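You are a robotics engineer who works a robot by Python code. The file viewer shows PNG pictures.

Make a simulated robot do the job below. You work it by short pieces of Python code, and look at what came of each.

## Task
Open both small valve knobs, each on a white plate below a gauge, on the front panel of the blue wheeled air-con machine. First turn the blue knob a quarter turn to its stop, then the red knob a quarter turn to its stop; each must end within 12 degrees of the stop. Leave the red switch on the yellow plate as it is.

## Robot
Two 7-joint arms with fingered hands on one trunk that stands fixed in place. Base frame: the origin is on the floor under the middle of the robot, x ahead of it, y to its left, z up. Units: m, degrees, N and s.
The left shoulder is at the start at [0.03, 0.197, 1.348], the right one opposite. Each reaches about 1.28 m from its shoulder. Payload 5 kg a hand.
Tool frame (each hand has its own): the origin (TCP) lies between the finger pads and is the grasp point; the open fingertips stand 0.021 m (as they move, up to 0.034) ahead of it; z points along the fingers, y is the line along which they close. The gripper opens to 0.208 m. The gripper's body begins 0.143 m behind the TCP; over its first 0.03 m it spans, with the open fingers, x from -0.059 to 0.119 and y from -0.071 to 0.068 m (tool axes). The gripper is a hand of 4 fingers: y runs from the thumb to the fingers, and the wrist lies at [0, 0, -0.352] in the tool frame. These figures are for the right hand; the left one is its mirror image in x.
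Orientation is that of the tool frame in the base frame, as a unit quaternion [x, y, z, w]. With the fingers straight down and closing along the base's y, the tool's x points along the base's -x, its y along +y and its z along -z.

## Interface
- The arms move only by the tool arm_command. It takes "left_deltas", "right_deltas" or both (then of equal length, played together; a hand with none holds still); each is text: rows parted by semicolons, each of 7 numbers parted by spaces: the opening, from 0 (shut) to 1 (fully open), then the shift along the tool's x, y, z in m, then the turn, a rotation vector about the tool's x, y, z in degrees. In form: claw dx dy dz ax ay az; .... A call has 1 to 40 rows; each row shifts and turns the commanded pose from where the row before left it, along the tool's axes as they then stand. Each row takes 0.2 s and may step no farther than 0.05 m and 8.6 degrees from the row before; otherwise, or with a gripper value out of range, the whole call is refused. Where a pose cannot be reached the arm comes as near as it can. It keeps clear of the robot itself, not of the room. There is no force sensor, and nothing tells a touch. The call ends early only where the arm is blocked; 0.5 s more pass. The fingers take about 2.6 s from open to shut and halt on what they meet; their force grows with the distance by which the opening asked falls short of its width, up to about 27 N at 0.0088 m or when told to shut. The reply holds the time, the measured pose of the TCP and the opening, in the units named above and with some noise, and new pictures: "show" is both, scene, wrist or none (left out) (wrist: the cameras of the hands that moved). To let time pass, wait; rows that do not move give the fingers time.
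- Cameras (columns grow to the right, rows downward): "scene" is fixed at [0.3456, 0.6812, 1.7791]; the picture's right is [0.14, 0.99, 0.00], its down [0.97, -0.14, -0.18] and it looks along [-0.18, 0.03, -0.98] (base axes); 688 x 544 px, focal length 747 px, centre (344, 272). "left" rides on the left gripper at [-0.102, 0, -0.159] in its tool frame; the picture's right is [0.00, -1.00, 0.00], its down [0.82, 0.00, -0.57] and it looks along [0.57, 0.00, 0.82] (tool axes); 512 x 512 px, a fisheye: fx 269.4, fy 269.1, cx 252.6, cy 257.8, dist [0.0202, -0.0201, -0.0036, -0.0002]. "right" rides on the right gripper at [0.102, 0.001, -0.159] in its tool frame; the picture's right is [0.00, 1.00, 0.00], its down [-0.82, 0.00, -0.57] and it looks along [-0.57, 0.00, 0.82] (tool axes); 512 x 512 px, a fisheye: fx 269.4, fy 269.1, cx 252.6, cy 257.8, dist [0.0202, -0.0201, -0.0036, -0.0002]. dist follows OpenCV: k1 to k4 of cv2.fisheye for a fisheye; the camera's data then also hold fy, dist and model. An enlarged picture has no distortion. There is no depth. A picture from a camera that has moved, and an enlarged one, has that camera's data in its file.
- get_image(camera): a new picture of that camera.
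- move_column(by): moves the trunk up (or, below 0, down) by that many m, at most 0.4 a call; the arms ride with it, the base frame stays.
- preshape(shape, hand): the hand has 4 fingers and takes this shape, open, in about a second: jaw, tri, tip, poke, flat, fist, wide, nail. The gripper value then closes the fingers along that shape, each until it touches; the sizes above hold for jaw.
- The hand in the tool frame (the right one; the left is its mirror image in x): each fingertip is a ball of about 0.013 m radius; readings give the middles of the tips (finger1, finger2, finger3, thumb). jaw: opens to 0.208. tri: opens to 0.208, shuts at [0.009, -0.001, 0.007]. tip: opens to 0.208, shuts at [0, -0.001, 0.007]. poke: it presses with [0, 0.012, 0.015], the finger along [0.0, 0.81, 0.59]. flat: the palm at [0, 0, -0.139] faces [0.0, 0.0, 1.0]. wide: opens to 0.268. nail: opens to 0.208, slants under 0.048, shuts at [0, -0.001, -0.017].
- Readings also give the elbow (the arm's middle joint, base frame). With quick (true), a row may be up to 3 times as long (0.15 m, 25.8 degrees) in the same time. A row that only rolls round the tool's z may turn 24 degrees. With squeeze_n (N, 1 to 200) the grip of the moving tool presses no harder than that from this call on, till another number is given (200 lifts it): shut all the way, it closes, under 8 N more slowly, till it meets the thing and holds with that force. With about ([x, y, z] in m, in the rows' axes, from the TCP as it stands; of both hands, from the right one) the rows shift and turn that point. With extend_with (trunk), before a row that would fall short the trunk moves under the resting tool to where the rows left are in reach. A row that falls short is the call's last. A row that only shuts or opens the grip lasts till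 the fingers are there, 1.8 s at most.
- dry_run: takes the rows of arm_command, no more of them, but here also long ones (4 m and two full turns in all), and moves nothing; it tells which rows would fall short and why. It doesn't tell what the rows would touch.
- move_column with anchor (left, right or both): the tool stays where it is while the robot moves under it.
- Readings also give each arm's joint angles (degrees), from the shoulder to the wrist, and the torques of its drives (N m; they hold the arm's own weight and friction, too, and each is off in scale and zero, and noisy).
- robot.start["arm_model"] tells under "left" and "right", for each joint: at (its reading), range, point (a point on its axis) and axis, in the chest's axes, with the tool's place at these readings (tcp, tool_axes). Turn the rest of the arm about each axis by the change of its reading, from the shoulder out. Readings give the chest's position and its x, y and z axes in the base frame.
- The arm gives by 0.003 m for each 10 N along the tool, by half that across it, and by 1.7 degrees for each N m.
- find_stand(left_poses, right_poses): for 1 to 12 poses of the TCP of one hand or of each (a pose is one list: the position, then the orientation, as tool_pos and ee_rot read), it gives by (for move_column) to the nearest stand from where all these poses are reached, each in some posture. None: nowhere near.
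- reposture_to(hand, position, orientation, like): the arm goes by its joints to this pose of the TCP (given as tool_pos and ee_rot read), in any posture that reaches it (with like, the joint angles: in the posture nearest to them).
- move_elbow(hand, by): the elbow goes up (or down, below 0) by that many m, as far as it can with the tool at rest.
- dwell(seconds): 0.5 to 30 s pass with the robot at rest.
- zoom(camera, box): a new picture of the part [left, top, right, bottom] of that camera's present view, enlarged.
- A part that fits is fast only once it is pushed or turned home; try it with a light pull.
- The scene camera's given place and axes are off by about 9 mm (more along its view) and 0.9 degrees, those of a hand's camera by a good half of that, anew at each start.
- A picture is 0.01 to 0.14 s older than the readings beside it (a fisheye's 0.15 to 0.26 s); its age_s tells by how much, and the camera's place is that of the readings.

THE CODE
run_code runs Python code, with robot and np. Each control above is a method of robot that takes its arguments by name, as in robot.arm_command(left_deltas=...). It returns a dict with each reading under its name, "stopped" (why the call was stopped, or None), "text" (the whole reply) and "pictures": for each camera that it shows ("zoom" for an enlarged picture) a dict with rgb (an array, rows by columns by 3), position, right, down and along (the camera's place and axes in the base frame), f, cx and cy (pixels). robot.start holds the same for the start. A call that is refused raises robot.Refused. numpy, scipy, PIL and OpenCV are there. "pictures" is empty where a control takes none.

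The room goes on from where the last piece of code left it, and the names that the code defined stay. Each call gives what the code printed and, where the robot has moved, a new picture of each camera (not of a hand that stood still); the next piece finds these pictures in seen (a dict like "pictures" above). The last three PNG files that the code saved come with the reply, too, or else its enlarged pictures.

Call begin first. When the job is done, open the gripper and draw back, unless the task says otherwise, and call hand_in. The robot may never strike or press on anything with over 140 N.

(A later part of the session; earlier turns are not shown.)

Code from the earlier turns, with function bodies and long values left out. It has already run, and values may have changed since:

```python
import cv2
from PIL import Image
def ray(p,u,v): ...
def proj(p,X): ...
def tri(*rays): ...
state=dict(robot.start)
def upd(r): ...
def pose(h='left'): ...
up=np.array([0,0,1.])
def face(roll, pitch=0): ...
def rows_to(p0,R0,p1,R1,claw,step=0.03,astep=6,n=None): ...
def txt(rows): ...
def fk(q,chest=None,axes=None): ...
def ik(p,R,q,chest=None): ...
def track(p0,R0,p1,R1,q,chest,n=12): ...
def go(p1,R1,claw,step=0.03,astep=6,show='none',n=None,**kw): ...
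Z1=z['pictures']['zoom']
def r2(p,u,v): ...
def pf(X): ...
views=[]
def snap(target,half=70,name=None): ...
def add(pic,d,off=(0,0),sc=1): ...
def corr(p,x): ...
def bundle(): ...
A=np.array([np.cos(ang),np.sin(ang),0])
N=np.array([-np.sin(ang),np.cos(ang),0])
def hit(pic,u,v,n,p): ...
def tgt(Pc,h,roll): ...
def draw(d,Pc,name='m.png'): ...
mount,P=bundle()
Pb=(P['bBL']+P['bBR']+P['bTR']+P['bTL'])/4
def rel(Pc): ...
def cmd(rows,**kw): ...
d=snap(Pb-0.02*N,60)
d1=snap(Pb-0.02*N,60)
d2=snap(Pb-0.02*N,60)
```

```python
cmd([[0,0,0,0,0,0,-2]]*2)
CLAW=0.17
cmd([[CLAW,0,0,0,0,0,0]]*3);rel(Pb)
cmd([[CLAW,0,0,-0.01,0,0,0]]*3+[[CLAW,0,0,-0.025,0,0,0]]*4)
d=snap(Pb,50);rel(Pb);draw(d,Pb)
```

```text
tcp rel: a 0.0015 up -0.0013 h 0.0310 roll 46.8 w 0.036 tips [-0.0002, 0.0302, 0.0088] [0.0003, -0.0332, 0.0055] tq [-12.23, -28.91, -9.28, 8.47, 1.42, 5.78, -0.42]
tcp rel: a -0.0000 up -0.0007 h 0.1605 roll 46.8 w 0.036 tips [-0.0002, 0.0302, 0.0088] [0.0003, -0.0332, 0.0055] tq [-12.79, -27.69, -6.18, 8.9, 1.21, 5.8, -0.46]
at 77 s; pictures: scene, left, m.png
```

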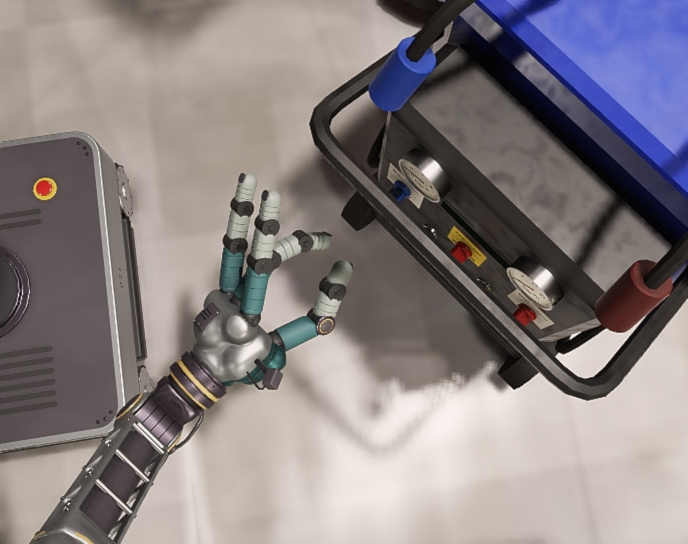

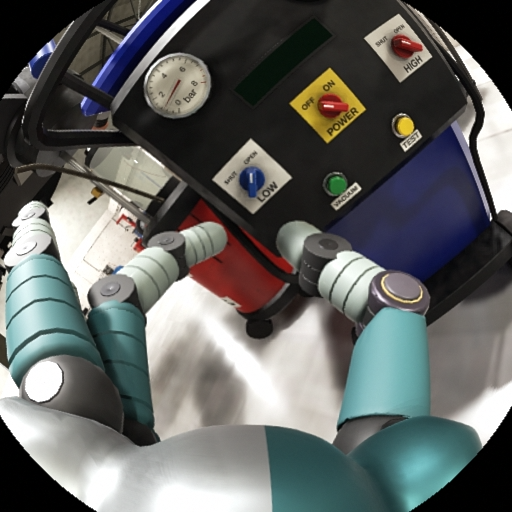

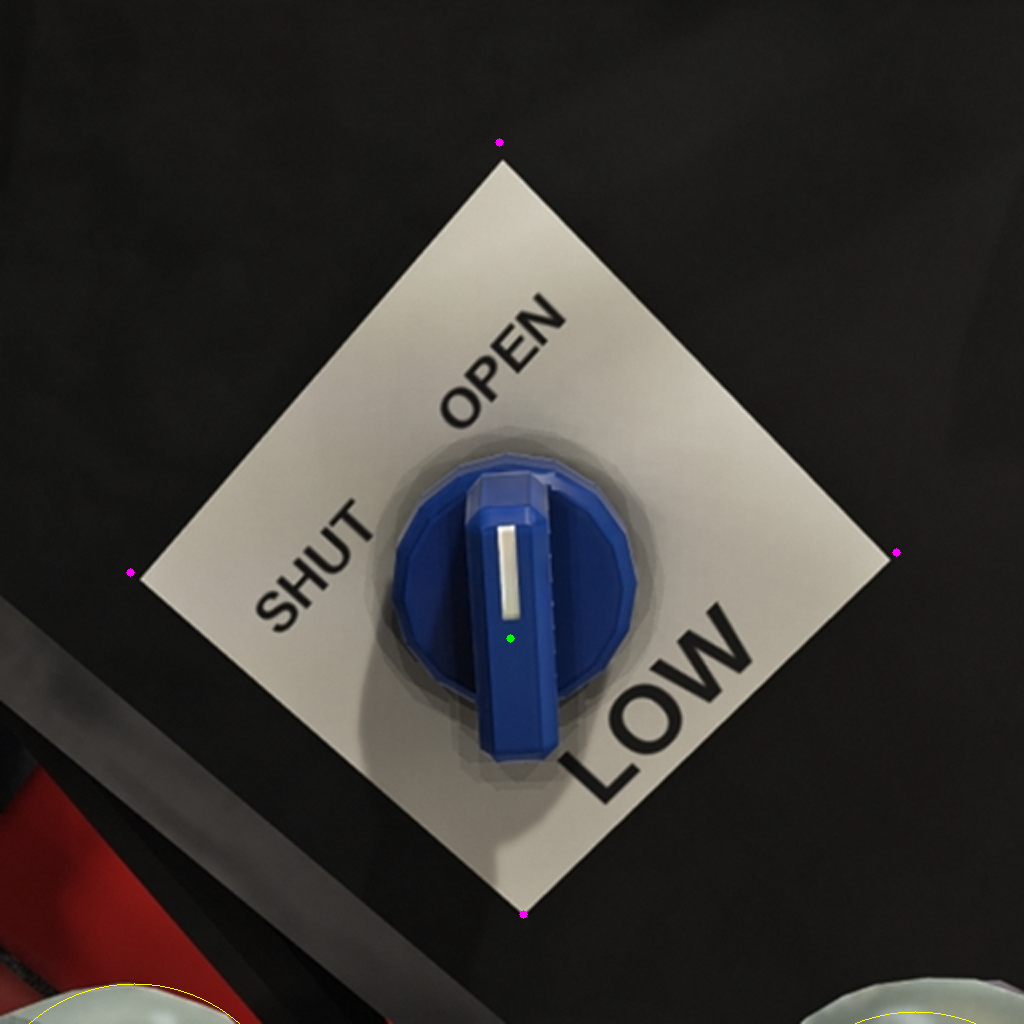

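```python
Pr=np.array([0.2431,0.9800,0.6900])
n0=len(views)
go((Pb+Pr)/2-0.16*N,face(0),CLAW,astep=8)
go(Pr-0.15*N,face(-45),CLAW,astep=8);snap(Pr,50)
go(Pr-0.15*N,face(-135),CLAW,astep=8);snap(Pr,50)
go(Pr-0.15*N,face(-225),CLAW,astep=8);snap(Pr,50)
go(Pr-0.075*N,face(-225),CLAW,step=0.015);snap(Pr,60)
vs=views[n0:]
Image.fromarray(np.vstack([np.hstack([v['z']['rgb'] for v in vs[:2]]),np.hstack([v['z']['rgb'] for v in vs[2:]])])).save('m.png')
for v in vs:
    zc=corr(v['z'],mount);print({k:proj(zc,P[k]).round(0).tolist() for k in('rTL','rTR','rBL')})
```

```text
stopped None pos [0.2297 0.7742 0.6885] err [ 0.0019  0.0005 -0.0018] aerr [-0.6  0.2 -0.2] w 0.036 q [15.1, 86.7, -40.1, 95.5, -70.6, 67.7, -89.6]
stopped None pos [0.3281 0.8557 0.6914] err [-0.0006 -0.0011  0.0014] aerr [ 0.4  0.2 -0. ] w 0.036 q [17.9, 89.4, -45.5, 76.5, -64.9, 68.5, -61.8]
stopped None pos [0.3286 0.8559 0.6907] err [-0.0001 -0.0009  0.0007] aerr [-0.1  0.6  0. ] w 0.036 q [13.2, 96.0, -56.1, 75.8, -52.5, 61.4, 23.2]
stopped None pos [0.3292 0.8581 0.6896] err [ 0.0005  0.0013 -0.0004] aerr [ 0.6 -0.  -0.3] w 0.036 q [8.4, 105.4, -70.5, 75.3, -31.2, 53.4, 102.0]
stopped None pos [0.2859 0.9179 0.691 ] err [-0.     -0.0005  0.001 ] aerr [-0.2  0.2 -0.1] w 0.036 q [14.2, 106.1, -73.8, 74.2, -33.1, 48.9, 102.9]
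{'rTL': [256.0, 67.0], 'rTR': [453.0, 281.0], 'rBL': [57.0, 277.0]}
{'rTL': [455.0, 281.0], 'rTR': [255.0, 457.0], 'rBL': [262.0, 63.0]}
{'rTL': [258.0, 458.0], 'rTR': [59.0, 272.0], 'rBL': [458.0, 282.0]}
{'rTL': [256.0, 452.0], 'rTR': [43.0, 265.0], 'rBL': [471.0, 278.0]}
at 92 s; pictures: scene, left, m.png
```

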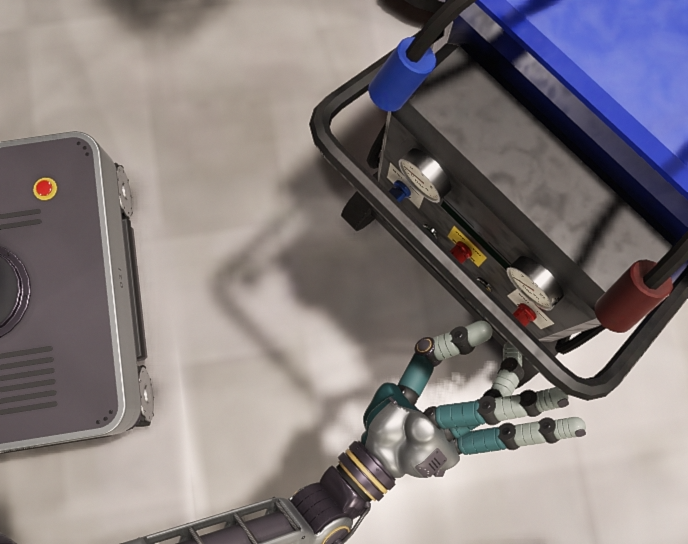

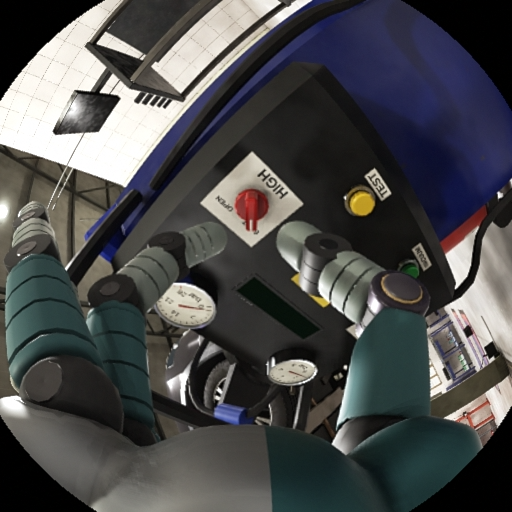

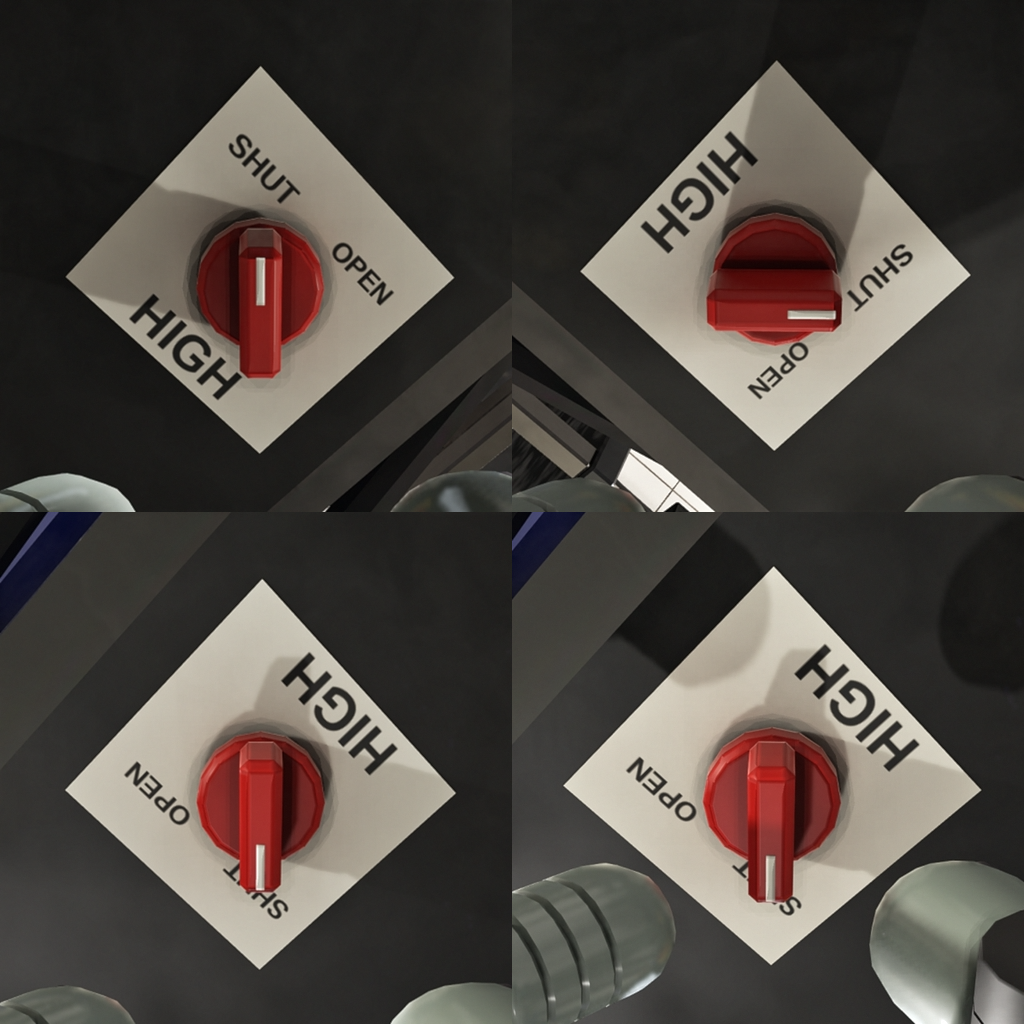

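```python
add(vs[0]['z'],dict(rTL=(261,66),rTR=(454,278),rBR=(259,454),rBL=(65,277),rmo=(261,258),rmi=(261,305)))
add(vs[1]['z'],dict(rBL=(777,60),rTL=(971,274),rTR=(774,451),rBR=(580,271),rmo=(835,315),rmi=(788,315)),(512,0))
add(vs[2]['z'],dict(rBR=(262,578),rBL=(456,793),rTL=(259,969),rTR=(65,790),rmo=(260,890),rmi=(260,845)),(0,512))
add(vs[3]['z'],dict(rBR=(774,566),rBL=(981,790),rTL=(771,965),rTR=(563,786),rmo=(770,901),rmi=(770,855)),(512,512))
mount,P=bundle()
Pb2=(P['bBL']+P['bBR']+P['bTR']+P['bTL'])/4;Pr=(P['rBL']+P['rBR']+P['rTR']+P['rTL'])/4
print(Pb,Pb2,Pr,np.degrees(np.arctan2(*(Pr-Pb2)[[1,0]])))
for k in P:
    if k[0]=='r':print(k,pf(P[k]))
Pr=Pr+(Pb-Pb2)@N*N
go(Pr-0.055*N,face(-225),CLAW,step=0.01)
go(Pr-0.038*N,face(-225),CLAW,step=0.005)
d=snap(Pr-0.02*N,60);draw(d,Pr);rel(Pr)
```

```text
mount [ 0.001   0.0025 -0.0025  0.4146 -0.0967 -0.1693] rms 0.40906873272290034
[[ 0.0004 -0.0001  0.0001 -0.0233  0.0724 -0.044 ]
 [ 0.0004  0.0001 -0.0002  0.0238  0.0336  0.0315]
 [ 0.     -0.0003 -0.0006  0.0539  0.0195  0.0646]
 [-0.0002 -0.0002  0.0001  0.0534 -0.0377  0.0395]
 [-0.0002  0.0002  0.0001 -0.0614 -0.0111 -0.0593]
 [ 0.0004 -0.0008 -0.0003  0.251   0.1481  0.0165]
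 [-0.0006  0.0005  0.0004 -0.1319 -0.078  -0.0989]
 [-0.0002 -0.0001  0.0007  0.0129 -0.0354 -0.0118]
 [-0.0001  0.0001 -0.     -0.0439 -0.0657  0.0198]
 [ 0.0005  0.0003  0.     -0.0696  0.0424 -0.0109]
 [-0.0001  0.0002 -0.0002 -0.0165 -0.0452 -0.0406]
 [-0.0003 -0.     -0.0001  0.019  -0.0144  0.0337]
 [ 0.001  -0.0002 -0.0001  0.0139  0.1403  0.0295]
 [-0.0006 -0.0001  0.0001  0.0336 -0.0944 -0.0062]
 [-0.0001  0.0004  0.0002 -0.0986 -0.0511  0.0026]
 [-0.0001 -0.      0.     -0.022   0.0095 -0.0239]
 [-0.0001 -0.0001 -0.0004  0.0431 -0.0415  0.0427]]
[0.0299 0.8302 0.6906] [0.0299 0.83   0.6906] [0.2425 0.9795 0.6899] 35.11701364251584
rBL [0.0994 0.0019 0.6548]
rBR [0.1699 0.002  0.6546]
rTL [0.0995 0.0021 0.7253]
rTR [0.17   0.0018 0.7251]
rmark [ 0.1285 -0.0283  0.6952]
rmi [ 0.1327 -0.0274  0.6924]
rmo [ 0.1247 -0.0276  0.7002]
stopped None pos [0.274  0.9353 0.6912] err [0.0003 0.0008 0.0013] aerr [-0.   0.2 -0. ] w 0.036 q [16.2, 106.0, -74.7, 73.4, -33.5, 47.9, 103.0]
stopped None pos [0.2631 0.9483 0.6884] err [-0.0009 -0.0001 -0.0015] aerr [0.1 0.2 0. ] w 0.036 q [17.6, 106.1, -75.4, 72.8, -33.9, 47.0, 103.2]
tcp rel: a -0.0011 up -0.0013 h 0.0377 roll 135.0 w 0.036 tips [-0.0002, 0.0302, 0.0088] [0.0003, -0.0332, 0.0055] tq [-15.45, -35.12, -15.35, 4.98, -1.37, 5.42, 0.26]
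at 95 s; pictures: scene, left, m.png
```

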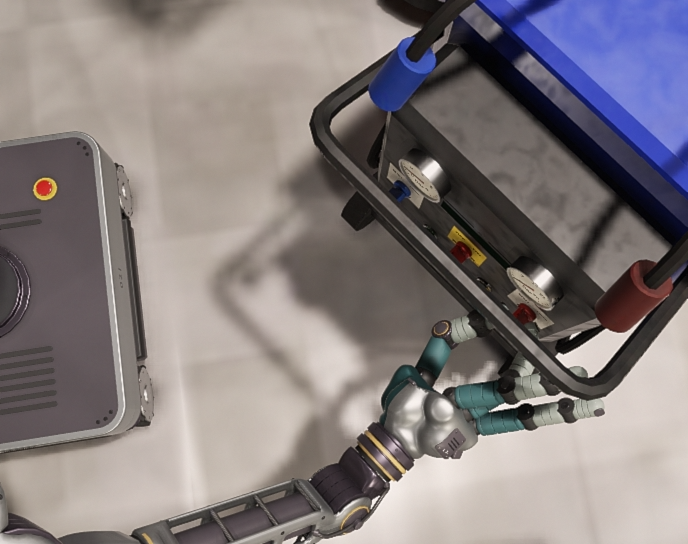

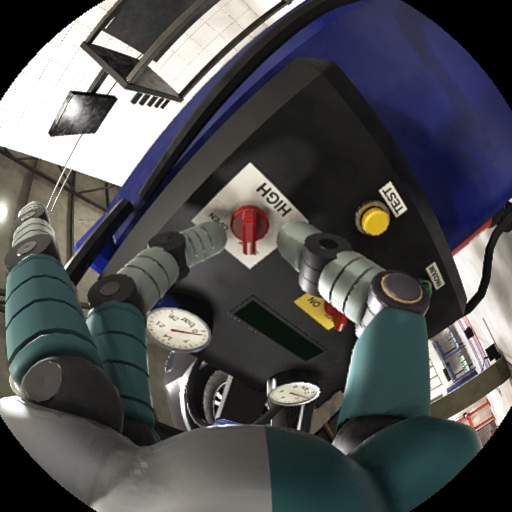

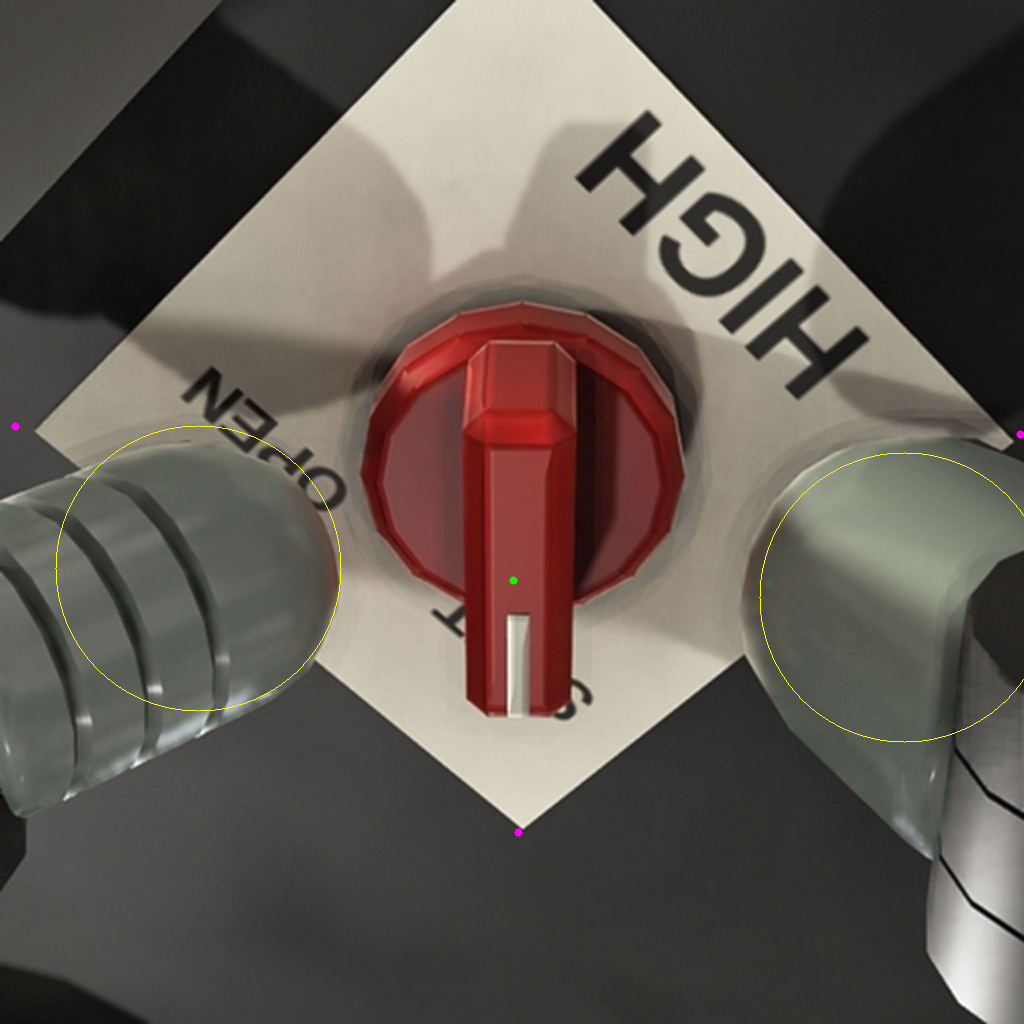

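```python
Fc=corr(d['full'],mount);Z1c=corr(Z1,mount)
o,da=r2(Z1c,160,745);_,db=r2(Z1c,118,890);nn=np.cross(da,db)
S_=[hit(Fc,*uv,nn,o) for uv in [(125,207),(100,238),(80,265)]]
for X in S_: print(pf(X))
p,R=pose()
for t in ([0.037,0.164,-0.019+0.006],[0.037,0.143,-0.003+0.006],[-0.037,0.143,0.003]):
    X=p+R.apply(t);u=S_[2]-S_[0];u/=np.linalg.norm(u);print('tip',pf(X),np.linalg.norm(np.cross(X-S_[0],u)))
robot.zoom(camera='left',box=[0,150,200,350])
```

```text
[0.2319 0.1235 0.8395]
[0.2317 0.0675 0.8629]
[0.2316 0.0258 0.8805]
tip [ 0.2236 -0.0484  0.8306] 0.07518773198931146
tip [ 0.2087 -0.0324  0.8158] 0.0853627284151581
tip [ 0.261  -0.0322  0.7635] 0.13368442056832439
at 95 s; pictures: 145_zoom.png
```

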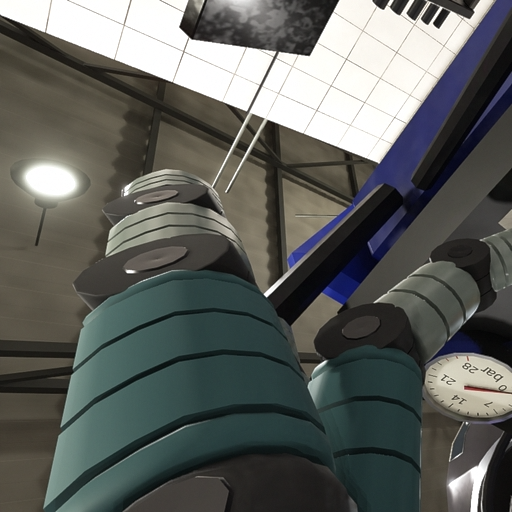

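```python
cmd([[CLAW,0,0.0009,0.003,0,0,0],[CLAW,0,0.0009,0.003,0,0,0]]);rel(Pr)
CLAW=0
cmd([[0,0,0,0,0,0,0]]*3,squeeze_n=18)
d1=snap(Pr-0.02*N,60);rel(Pr)
if 0.005<state['left_grip_width']<0.012:
    cmd([[0,0,0,0,0,0,5]]*6)
d2=snap(Pr-0.02*N,60);rel(Pr)
Image.fromarray(np.hstack([d1['z']['rgb'],d2['z']['rgb']])).resize((1536,768),Image.LANCZOS).save('m.png')
```

```text
tcp rel: a 0.0003 up -0.0005 h 0.0329 roll 134.9 w 0.036 tips [-0.0002, 0.0302, 0.0088] [0.0003, -0.0332, 0.0055] tq [-13.87, -35.2, -14.61, 5.35, -1.59, 5.13, 0.32]
tcp rel: a 0.0007 up -0.0001 h 0.0328 roll 135.0 w 0.0071 tips [0.0003, 0.0178, 0.0098] [0.0002, -0.0173, 0.0054] tq [-12.28, -33.83, -13.82, 7.19, -0.58, 5.11, 0.14]
tcp rel: a 0.0009 up -0.0004 h 0.0328 roll 164.8 w 0.0068 tips [0.0003, 0.0178, 0.0098] [0.0002, -0.0173, 0.0054] tq [-12.6, -35.13, -12.25, 4.33, -0.39, 4.93, 0.22]
at 101 s; pictures: scene, left, m.png
```

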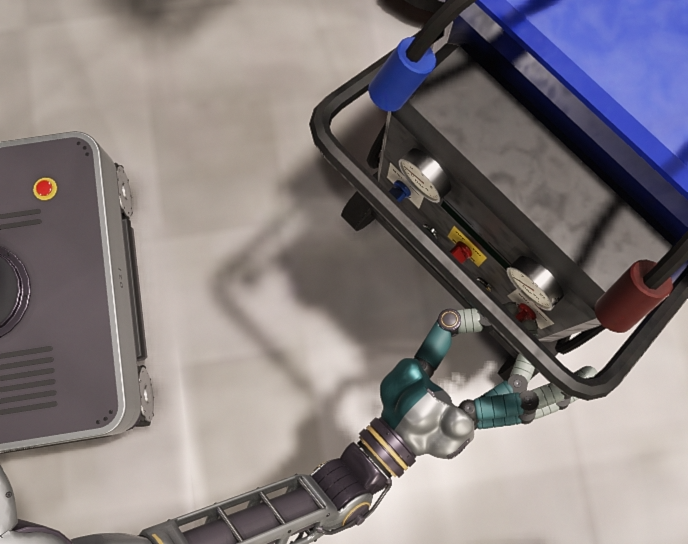

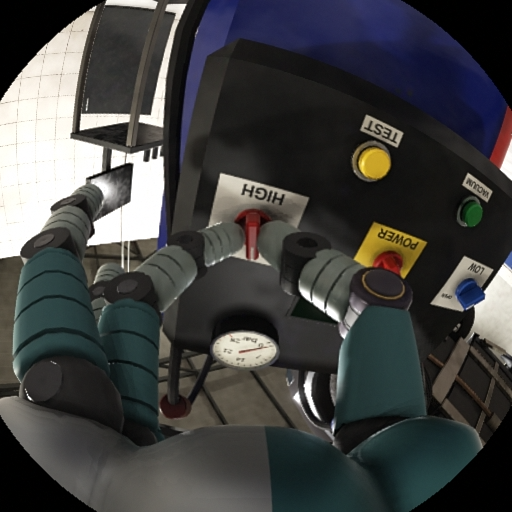

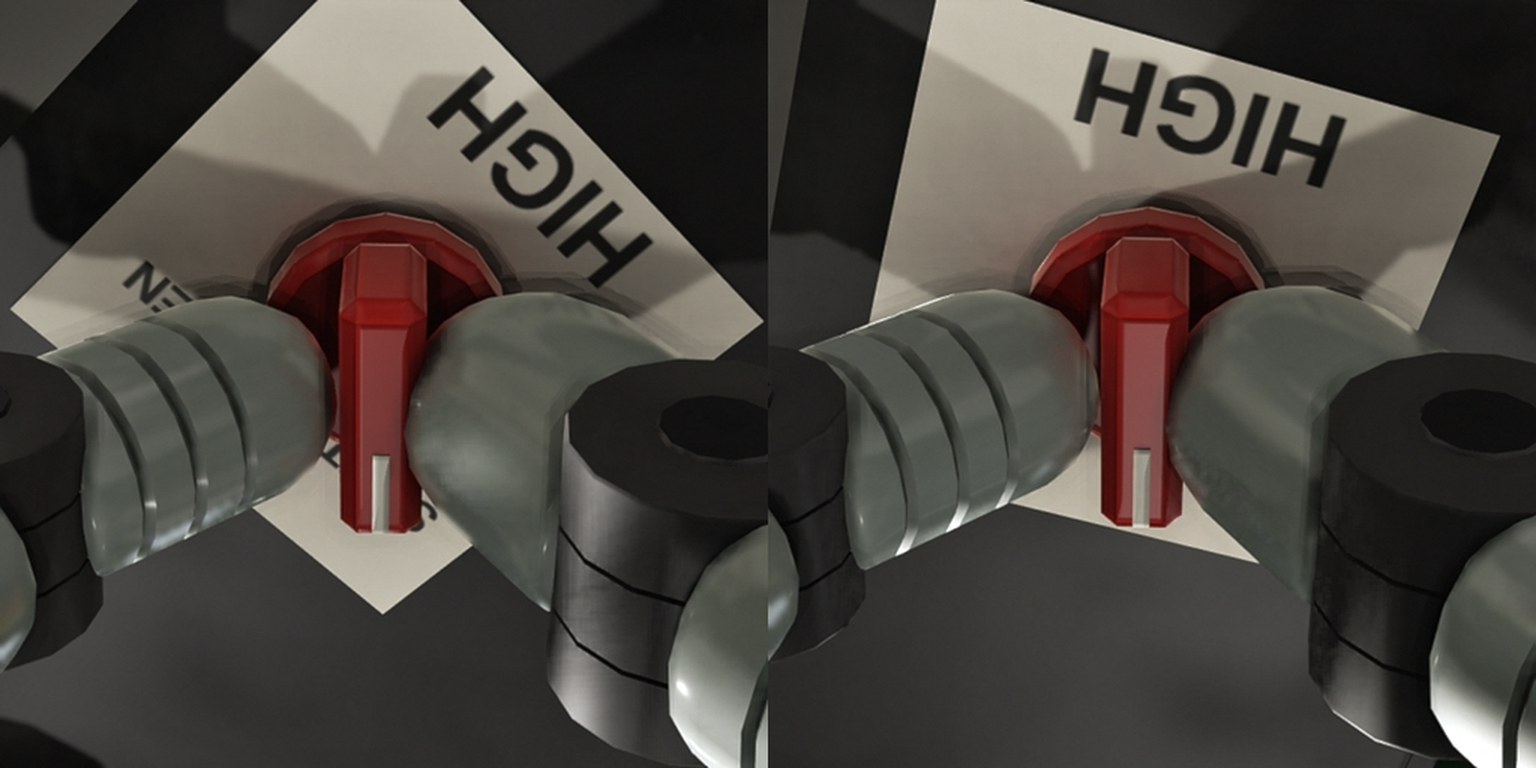

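```python
cmd([[0,0,0,0.0005,0,0,5]]+[[0,0,0,0,0,0,5]]*7+[[0,0,0,0,0,0,4]]*5)
d1=snap(Pr-0.02*N,60);rel(Pr)
cmd([[0,0,0,0,0,0,2]]*3)
d2=snap(Pr-0.02*N,60);rel(Pr)
Image.fromarray(np.hstack([d1['z']['rgb'],d2['z']['rgb']])).resize((1536,768),Image.LANCZOS).save('m.png')
```

```text
tcp rel: a 0.0010 up -0.0008 h 0.0333 roll -135.0 w 0.0065 tips [0.0003, 0.0178, 0.0098] [0.0002, -0.0173, 0.0054] tq [-12.61, -35.57, -12.29, 0.77, -0.23, 5.91, 0.01]
tcp rel: a 0.0007 up -0.0011 h 0.0333 roll -129.3 w 0.0065 tips [0.0003, 0.0178, 0.0098] [0.0002, -0.0173, 0.0054] tq [-11.56, -36.16, -11.73, 1.42, -0.1, 5.7, -0.07]
at 107 s; pictures: scene, left, m.png
```

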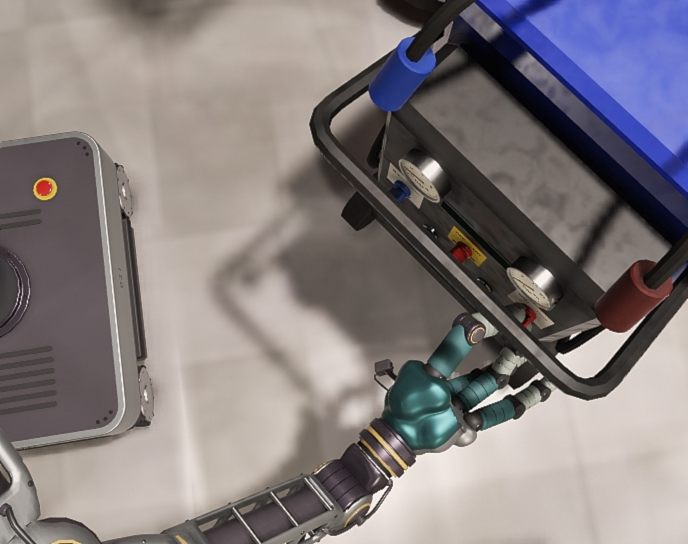

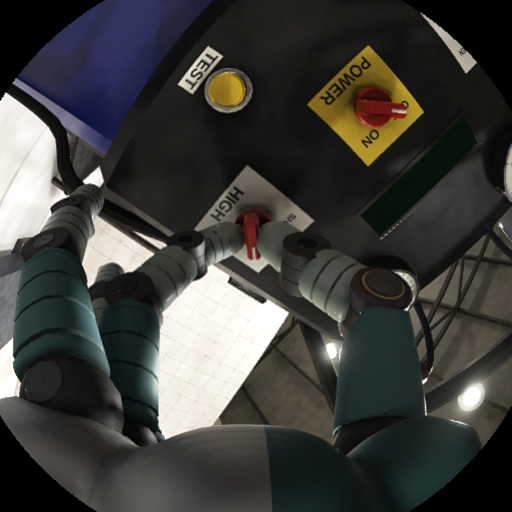

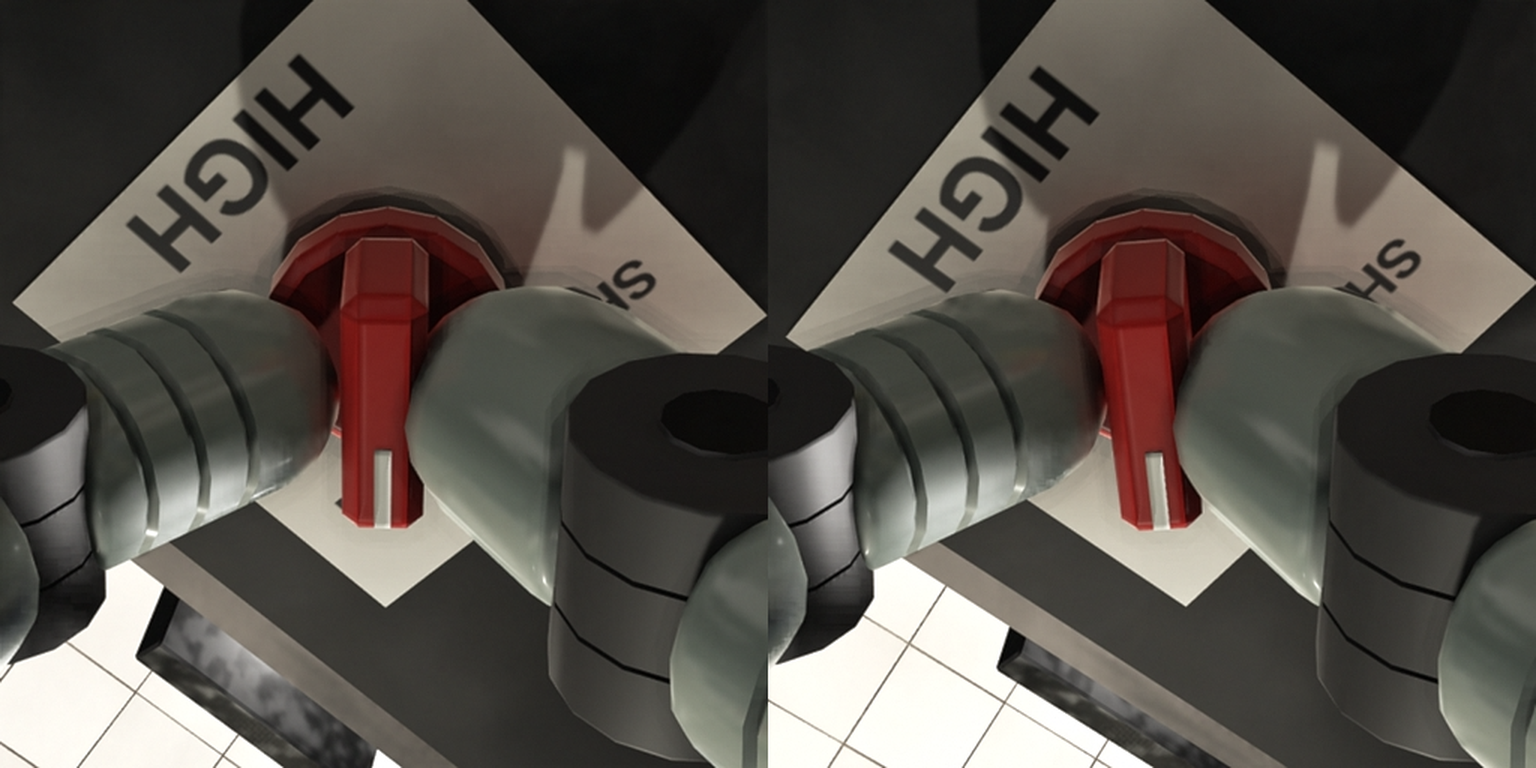

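```python
cmd([[0,0,0,0,0,0,-1.5]]*2)
CLAW=0.17
cmd([[CLAW,0,0,0,0,0,0]]*3);rel(Pr)
cmd([[CLAW,0,0,-0.01,0,0,0]]*3+[[CLAW,0,0,-0.025,0,0,0]]*4)
go((Pb+Pr)/2-0.21*N+[0,0,0.02],face(180),CLAW)
CLAW=1
cmd([[1,0,0,0,0,0,0]]*4)
robot.dwell(seconds=2)
fs=[snap(X,42) for X in (Pb,(Pb+Pr)/2,Pr)]
outs=[]
for f,Pc in zip(fs,(Pb,(Pb+Pr)/2,Pr)):
    zc=corr(f['z'],mount)
    g=(np.arange(480)-239.5)*0.0002
    aa,uu=np.meshgrid(g,-g)
    X=Pc-0.029*N+aa[...,None]*A+uu[...,None]*up-zc['position']
    mx=zc['cx']+zc['f']*(X@zc['right'])/(X@zc['along']);my=zc['cy']+zc['f']*(X@zc['down'])/(X@zc['along'])
    im=cv2.remap(f['z']['rgb'],mx.astype('f4'),my.astype('f4'),cv2.INTER_CUBIC)
    outs.append(im)
    m=(im.min(2)>150)&(np.hypot(aa,uu)<0.0155)
    n,lab,st,cen=cv2.connectedComponentsWithStats(m.astype('u1'))
    for i in range(1,n):
        if st[i,4]>150:
            pts=np.c_[aa[lab==i],uu[lab==i]];w,v=np.linalg.eigh(np.cov(pts.T));e=v[:,1]*np.sign(v[1,1])
            print(st[i,4],pts.mean(0),'deg cw from up',np.degrees(np.arctan2(e[0],e[1])).round(1),np.sqrt(w))
Image.fromarray(np.hstack(outs)).save('m.png')
print(state['left_grip_width'],state['left_tool_pos'])
```

```text
tcp rel: a 0.0003 up -0.0007 h 0.0310 roll -131.8 w 0.0347 tips [-0.0005, 0.0307, 0.0088] [0.0, -0.0335, 0.0058] tq [-13.8, -36.77, -14.15, -0.87, -0.84, 5.99, 0.11]
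stopped None pos [0.257  0.7337 0.7098] err [ 0.001   0.0012 -0.0005] aerr [ 0.2 -0.1  0. ] w 0.0347 q [-4.2, 102.4, -59.1, 97.8, -39.8, 50.3, 73.1]
212 [0.0054 0.0082] deg cw from up 47.3 [0.0004 0.0032]
525 [-0.0068  0.0068] deg cw from up -45.0 [0.0006 0.0031]
197 [-0.0008  0.0146] deg cw from up 87.0 [0.0006 0.0028]
511 [0.0051 0.0077] deg cw from up 44.7 [0.0005 0.0032]
3079 [ 0.0112 -0.0019] deg cw from up 9.3 [0.0019 0.0056]
0.2072 [0.2554, 0.733, 0.7095]
at 121 s; pictures: scene, left, m.png
```

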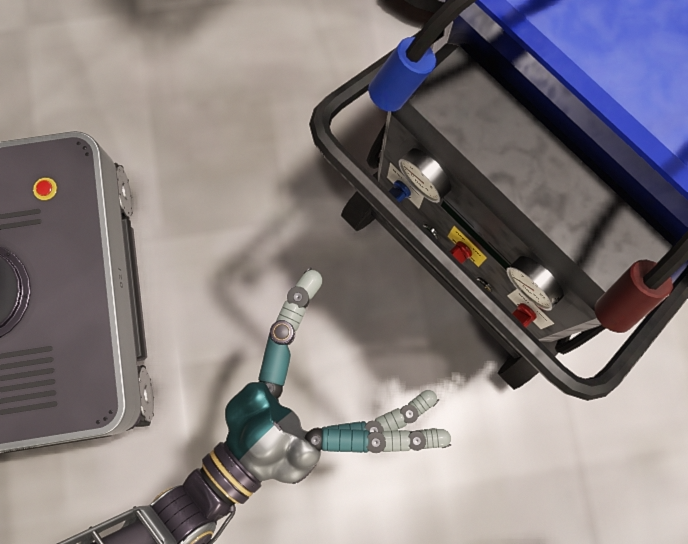

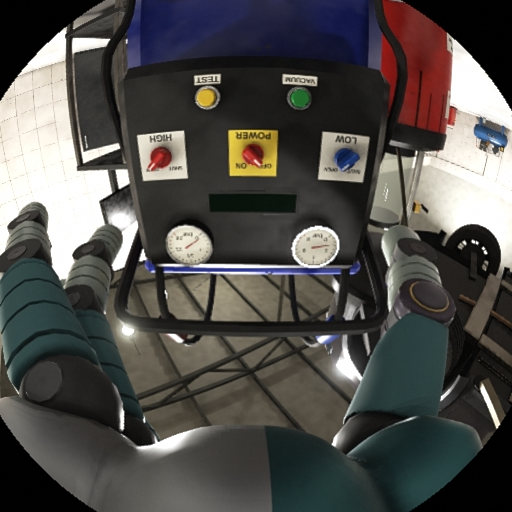

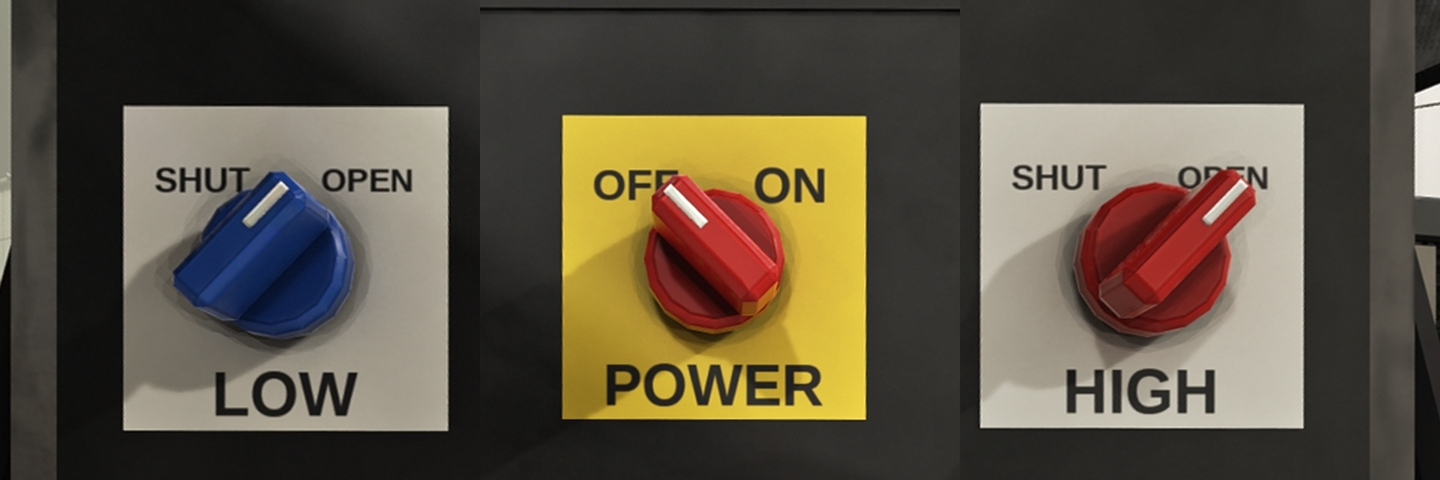

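Request:
hand_in()

```text
Handed in.
```

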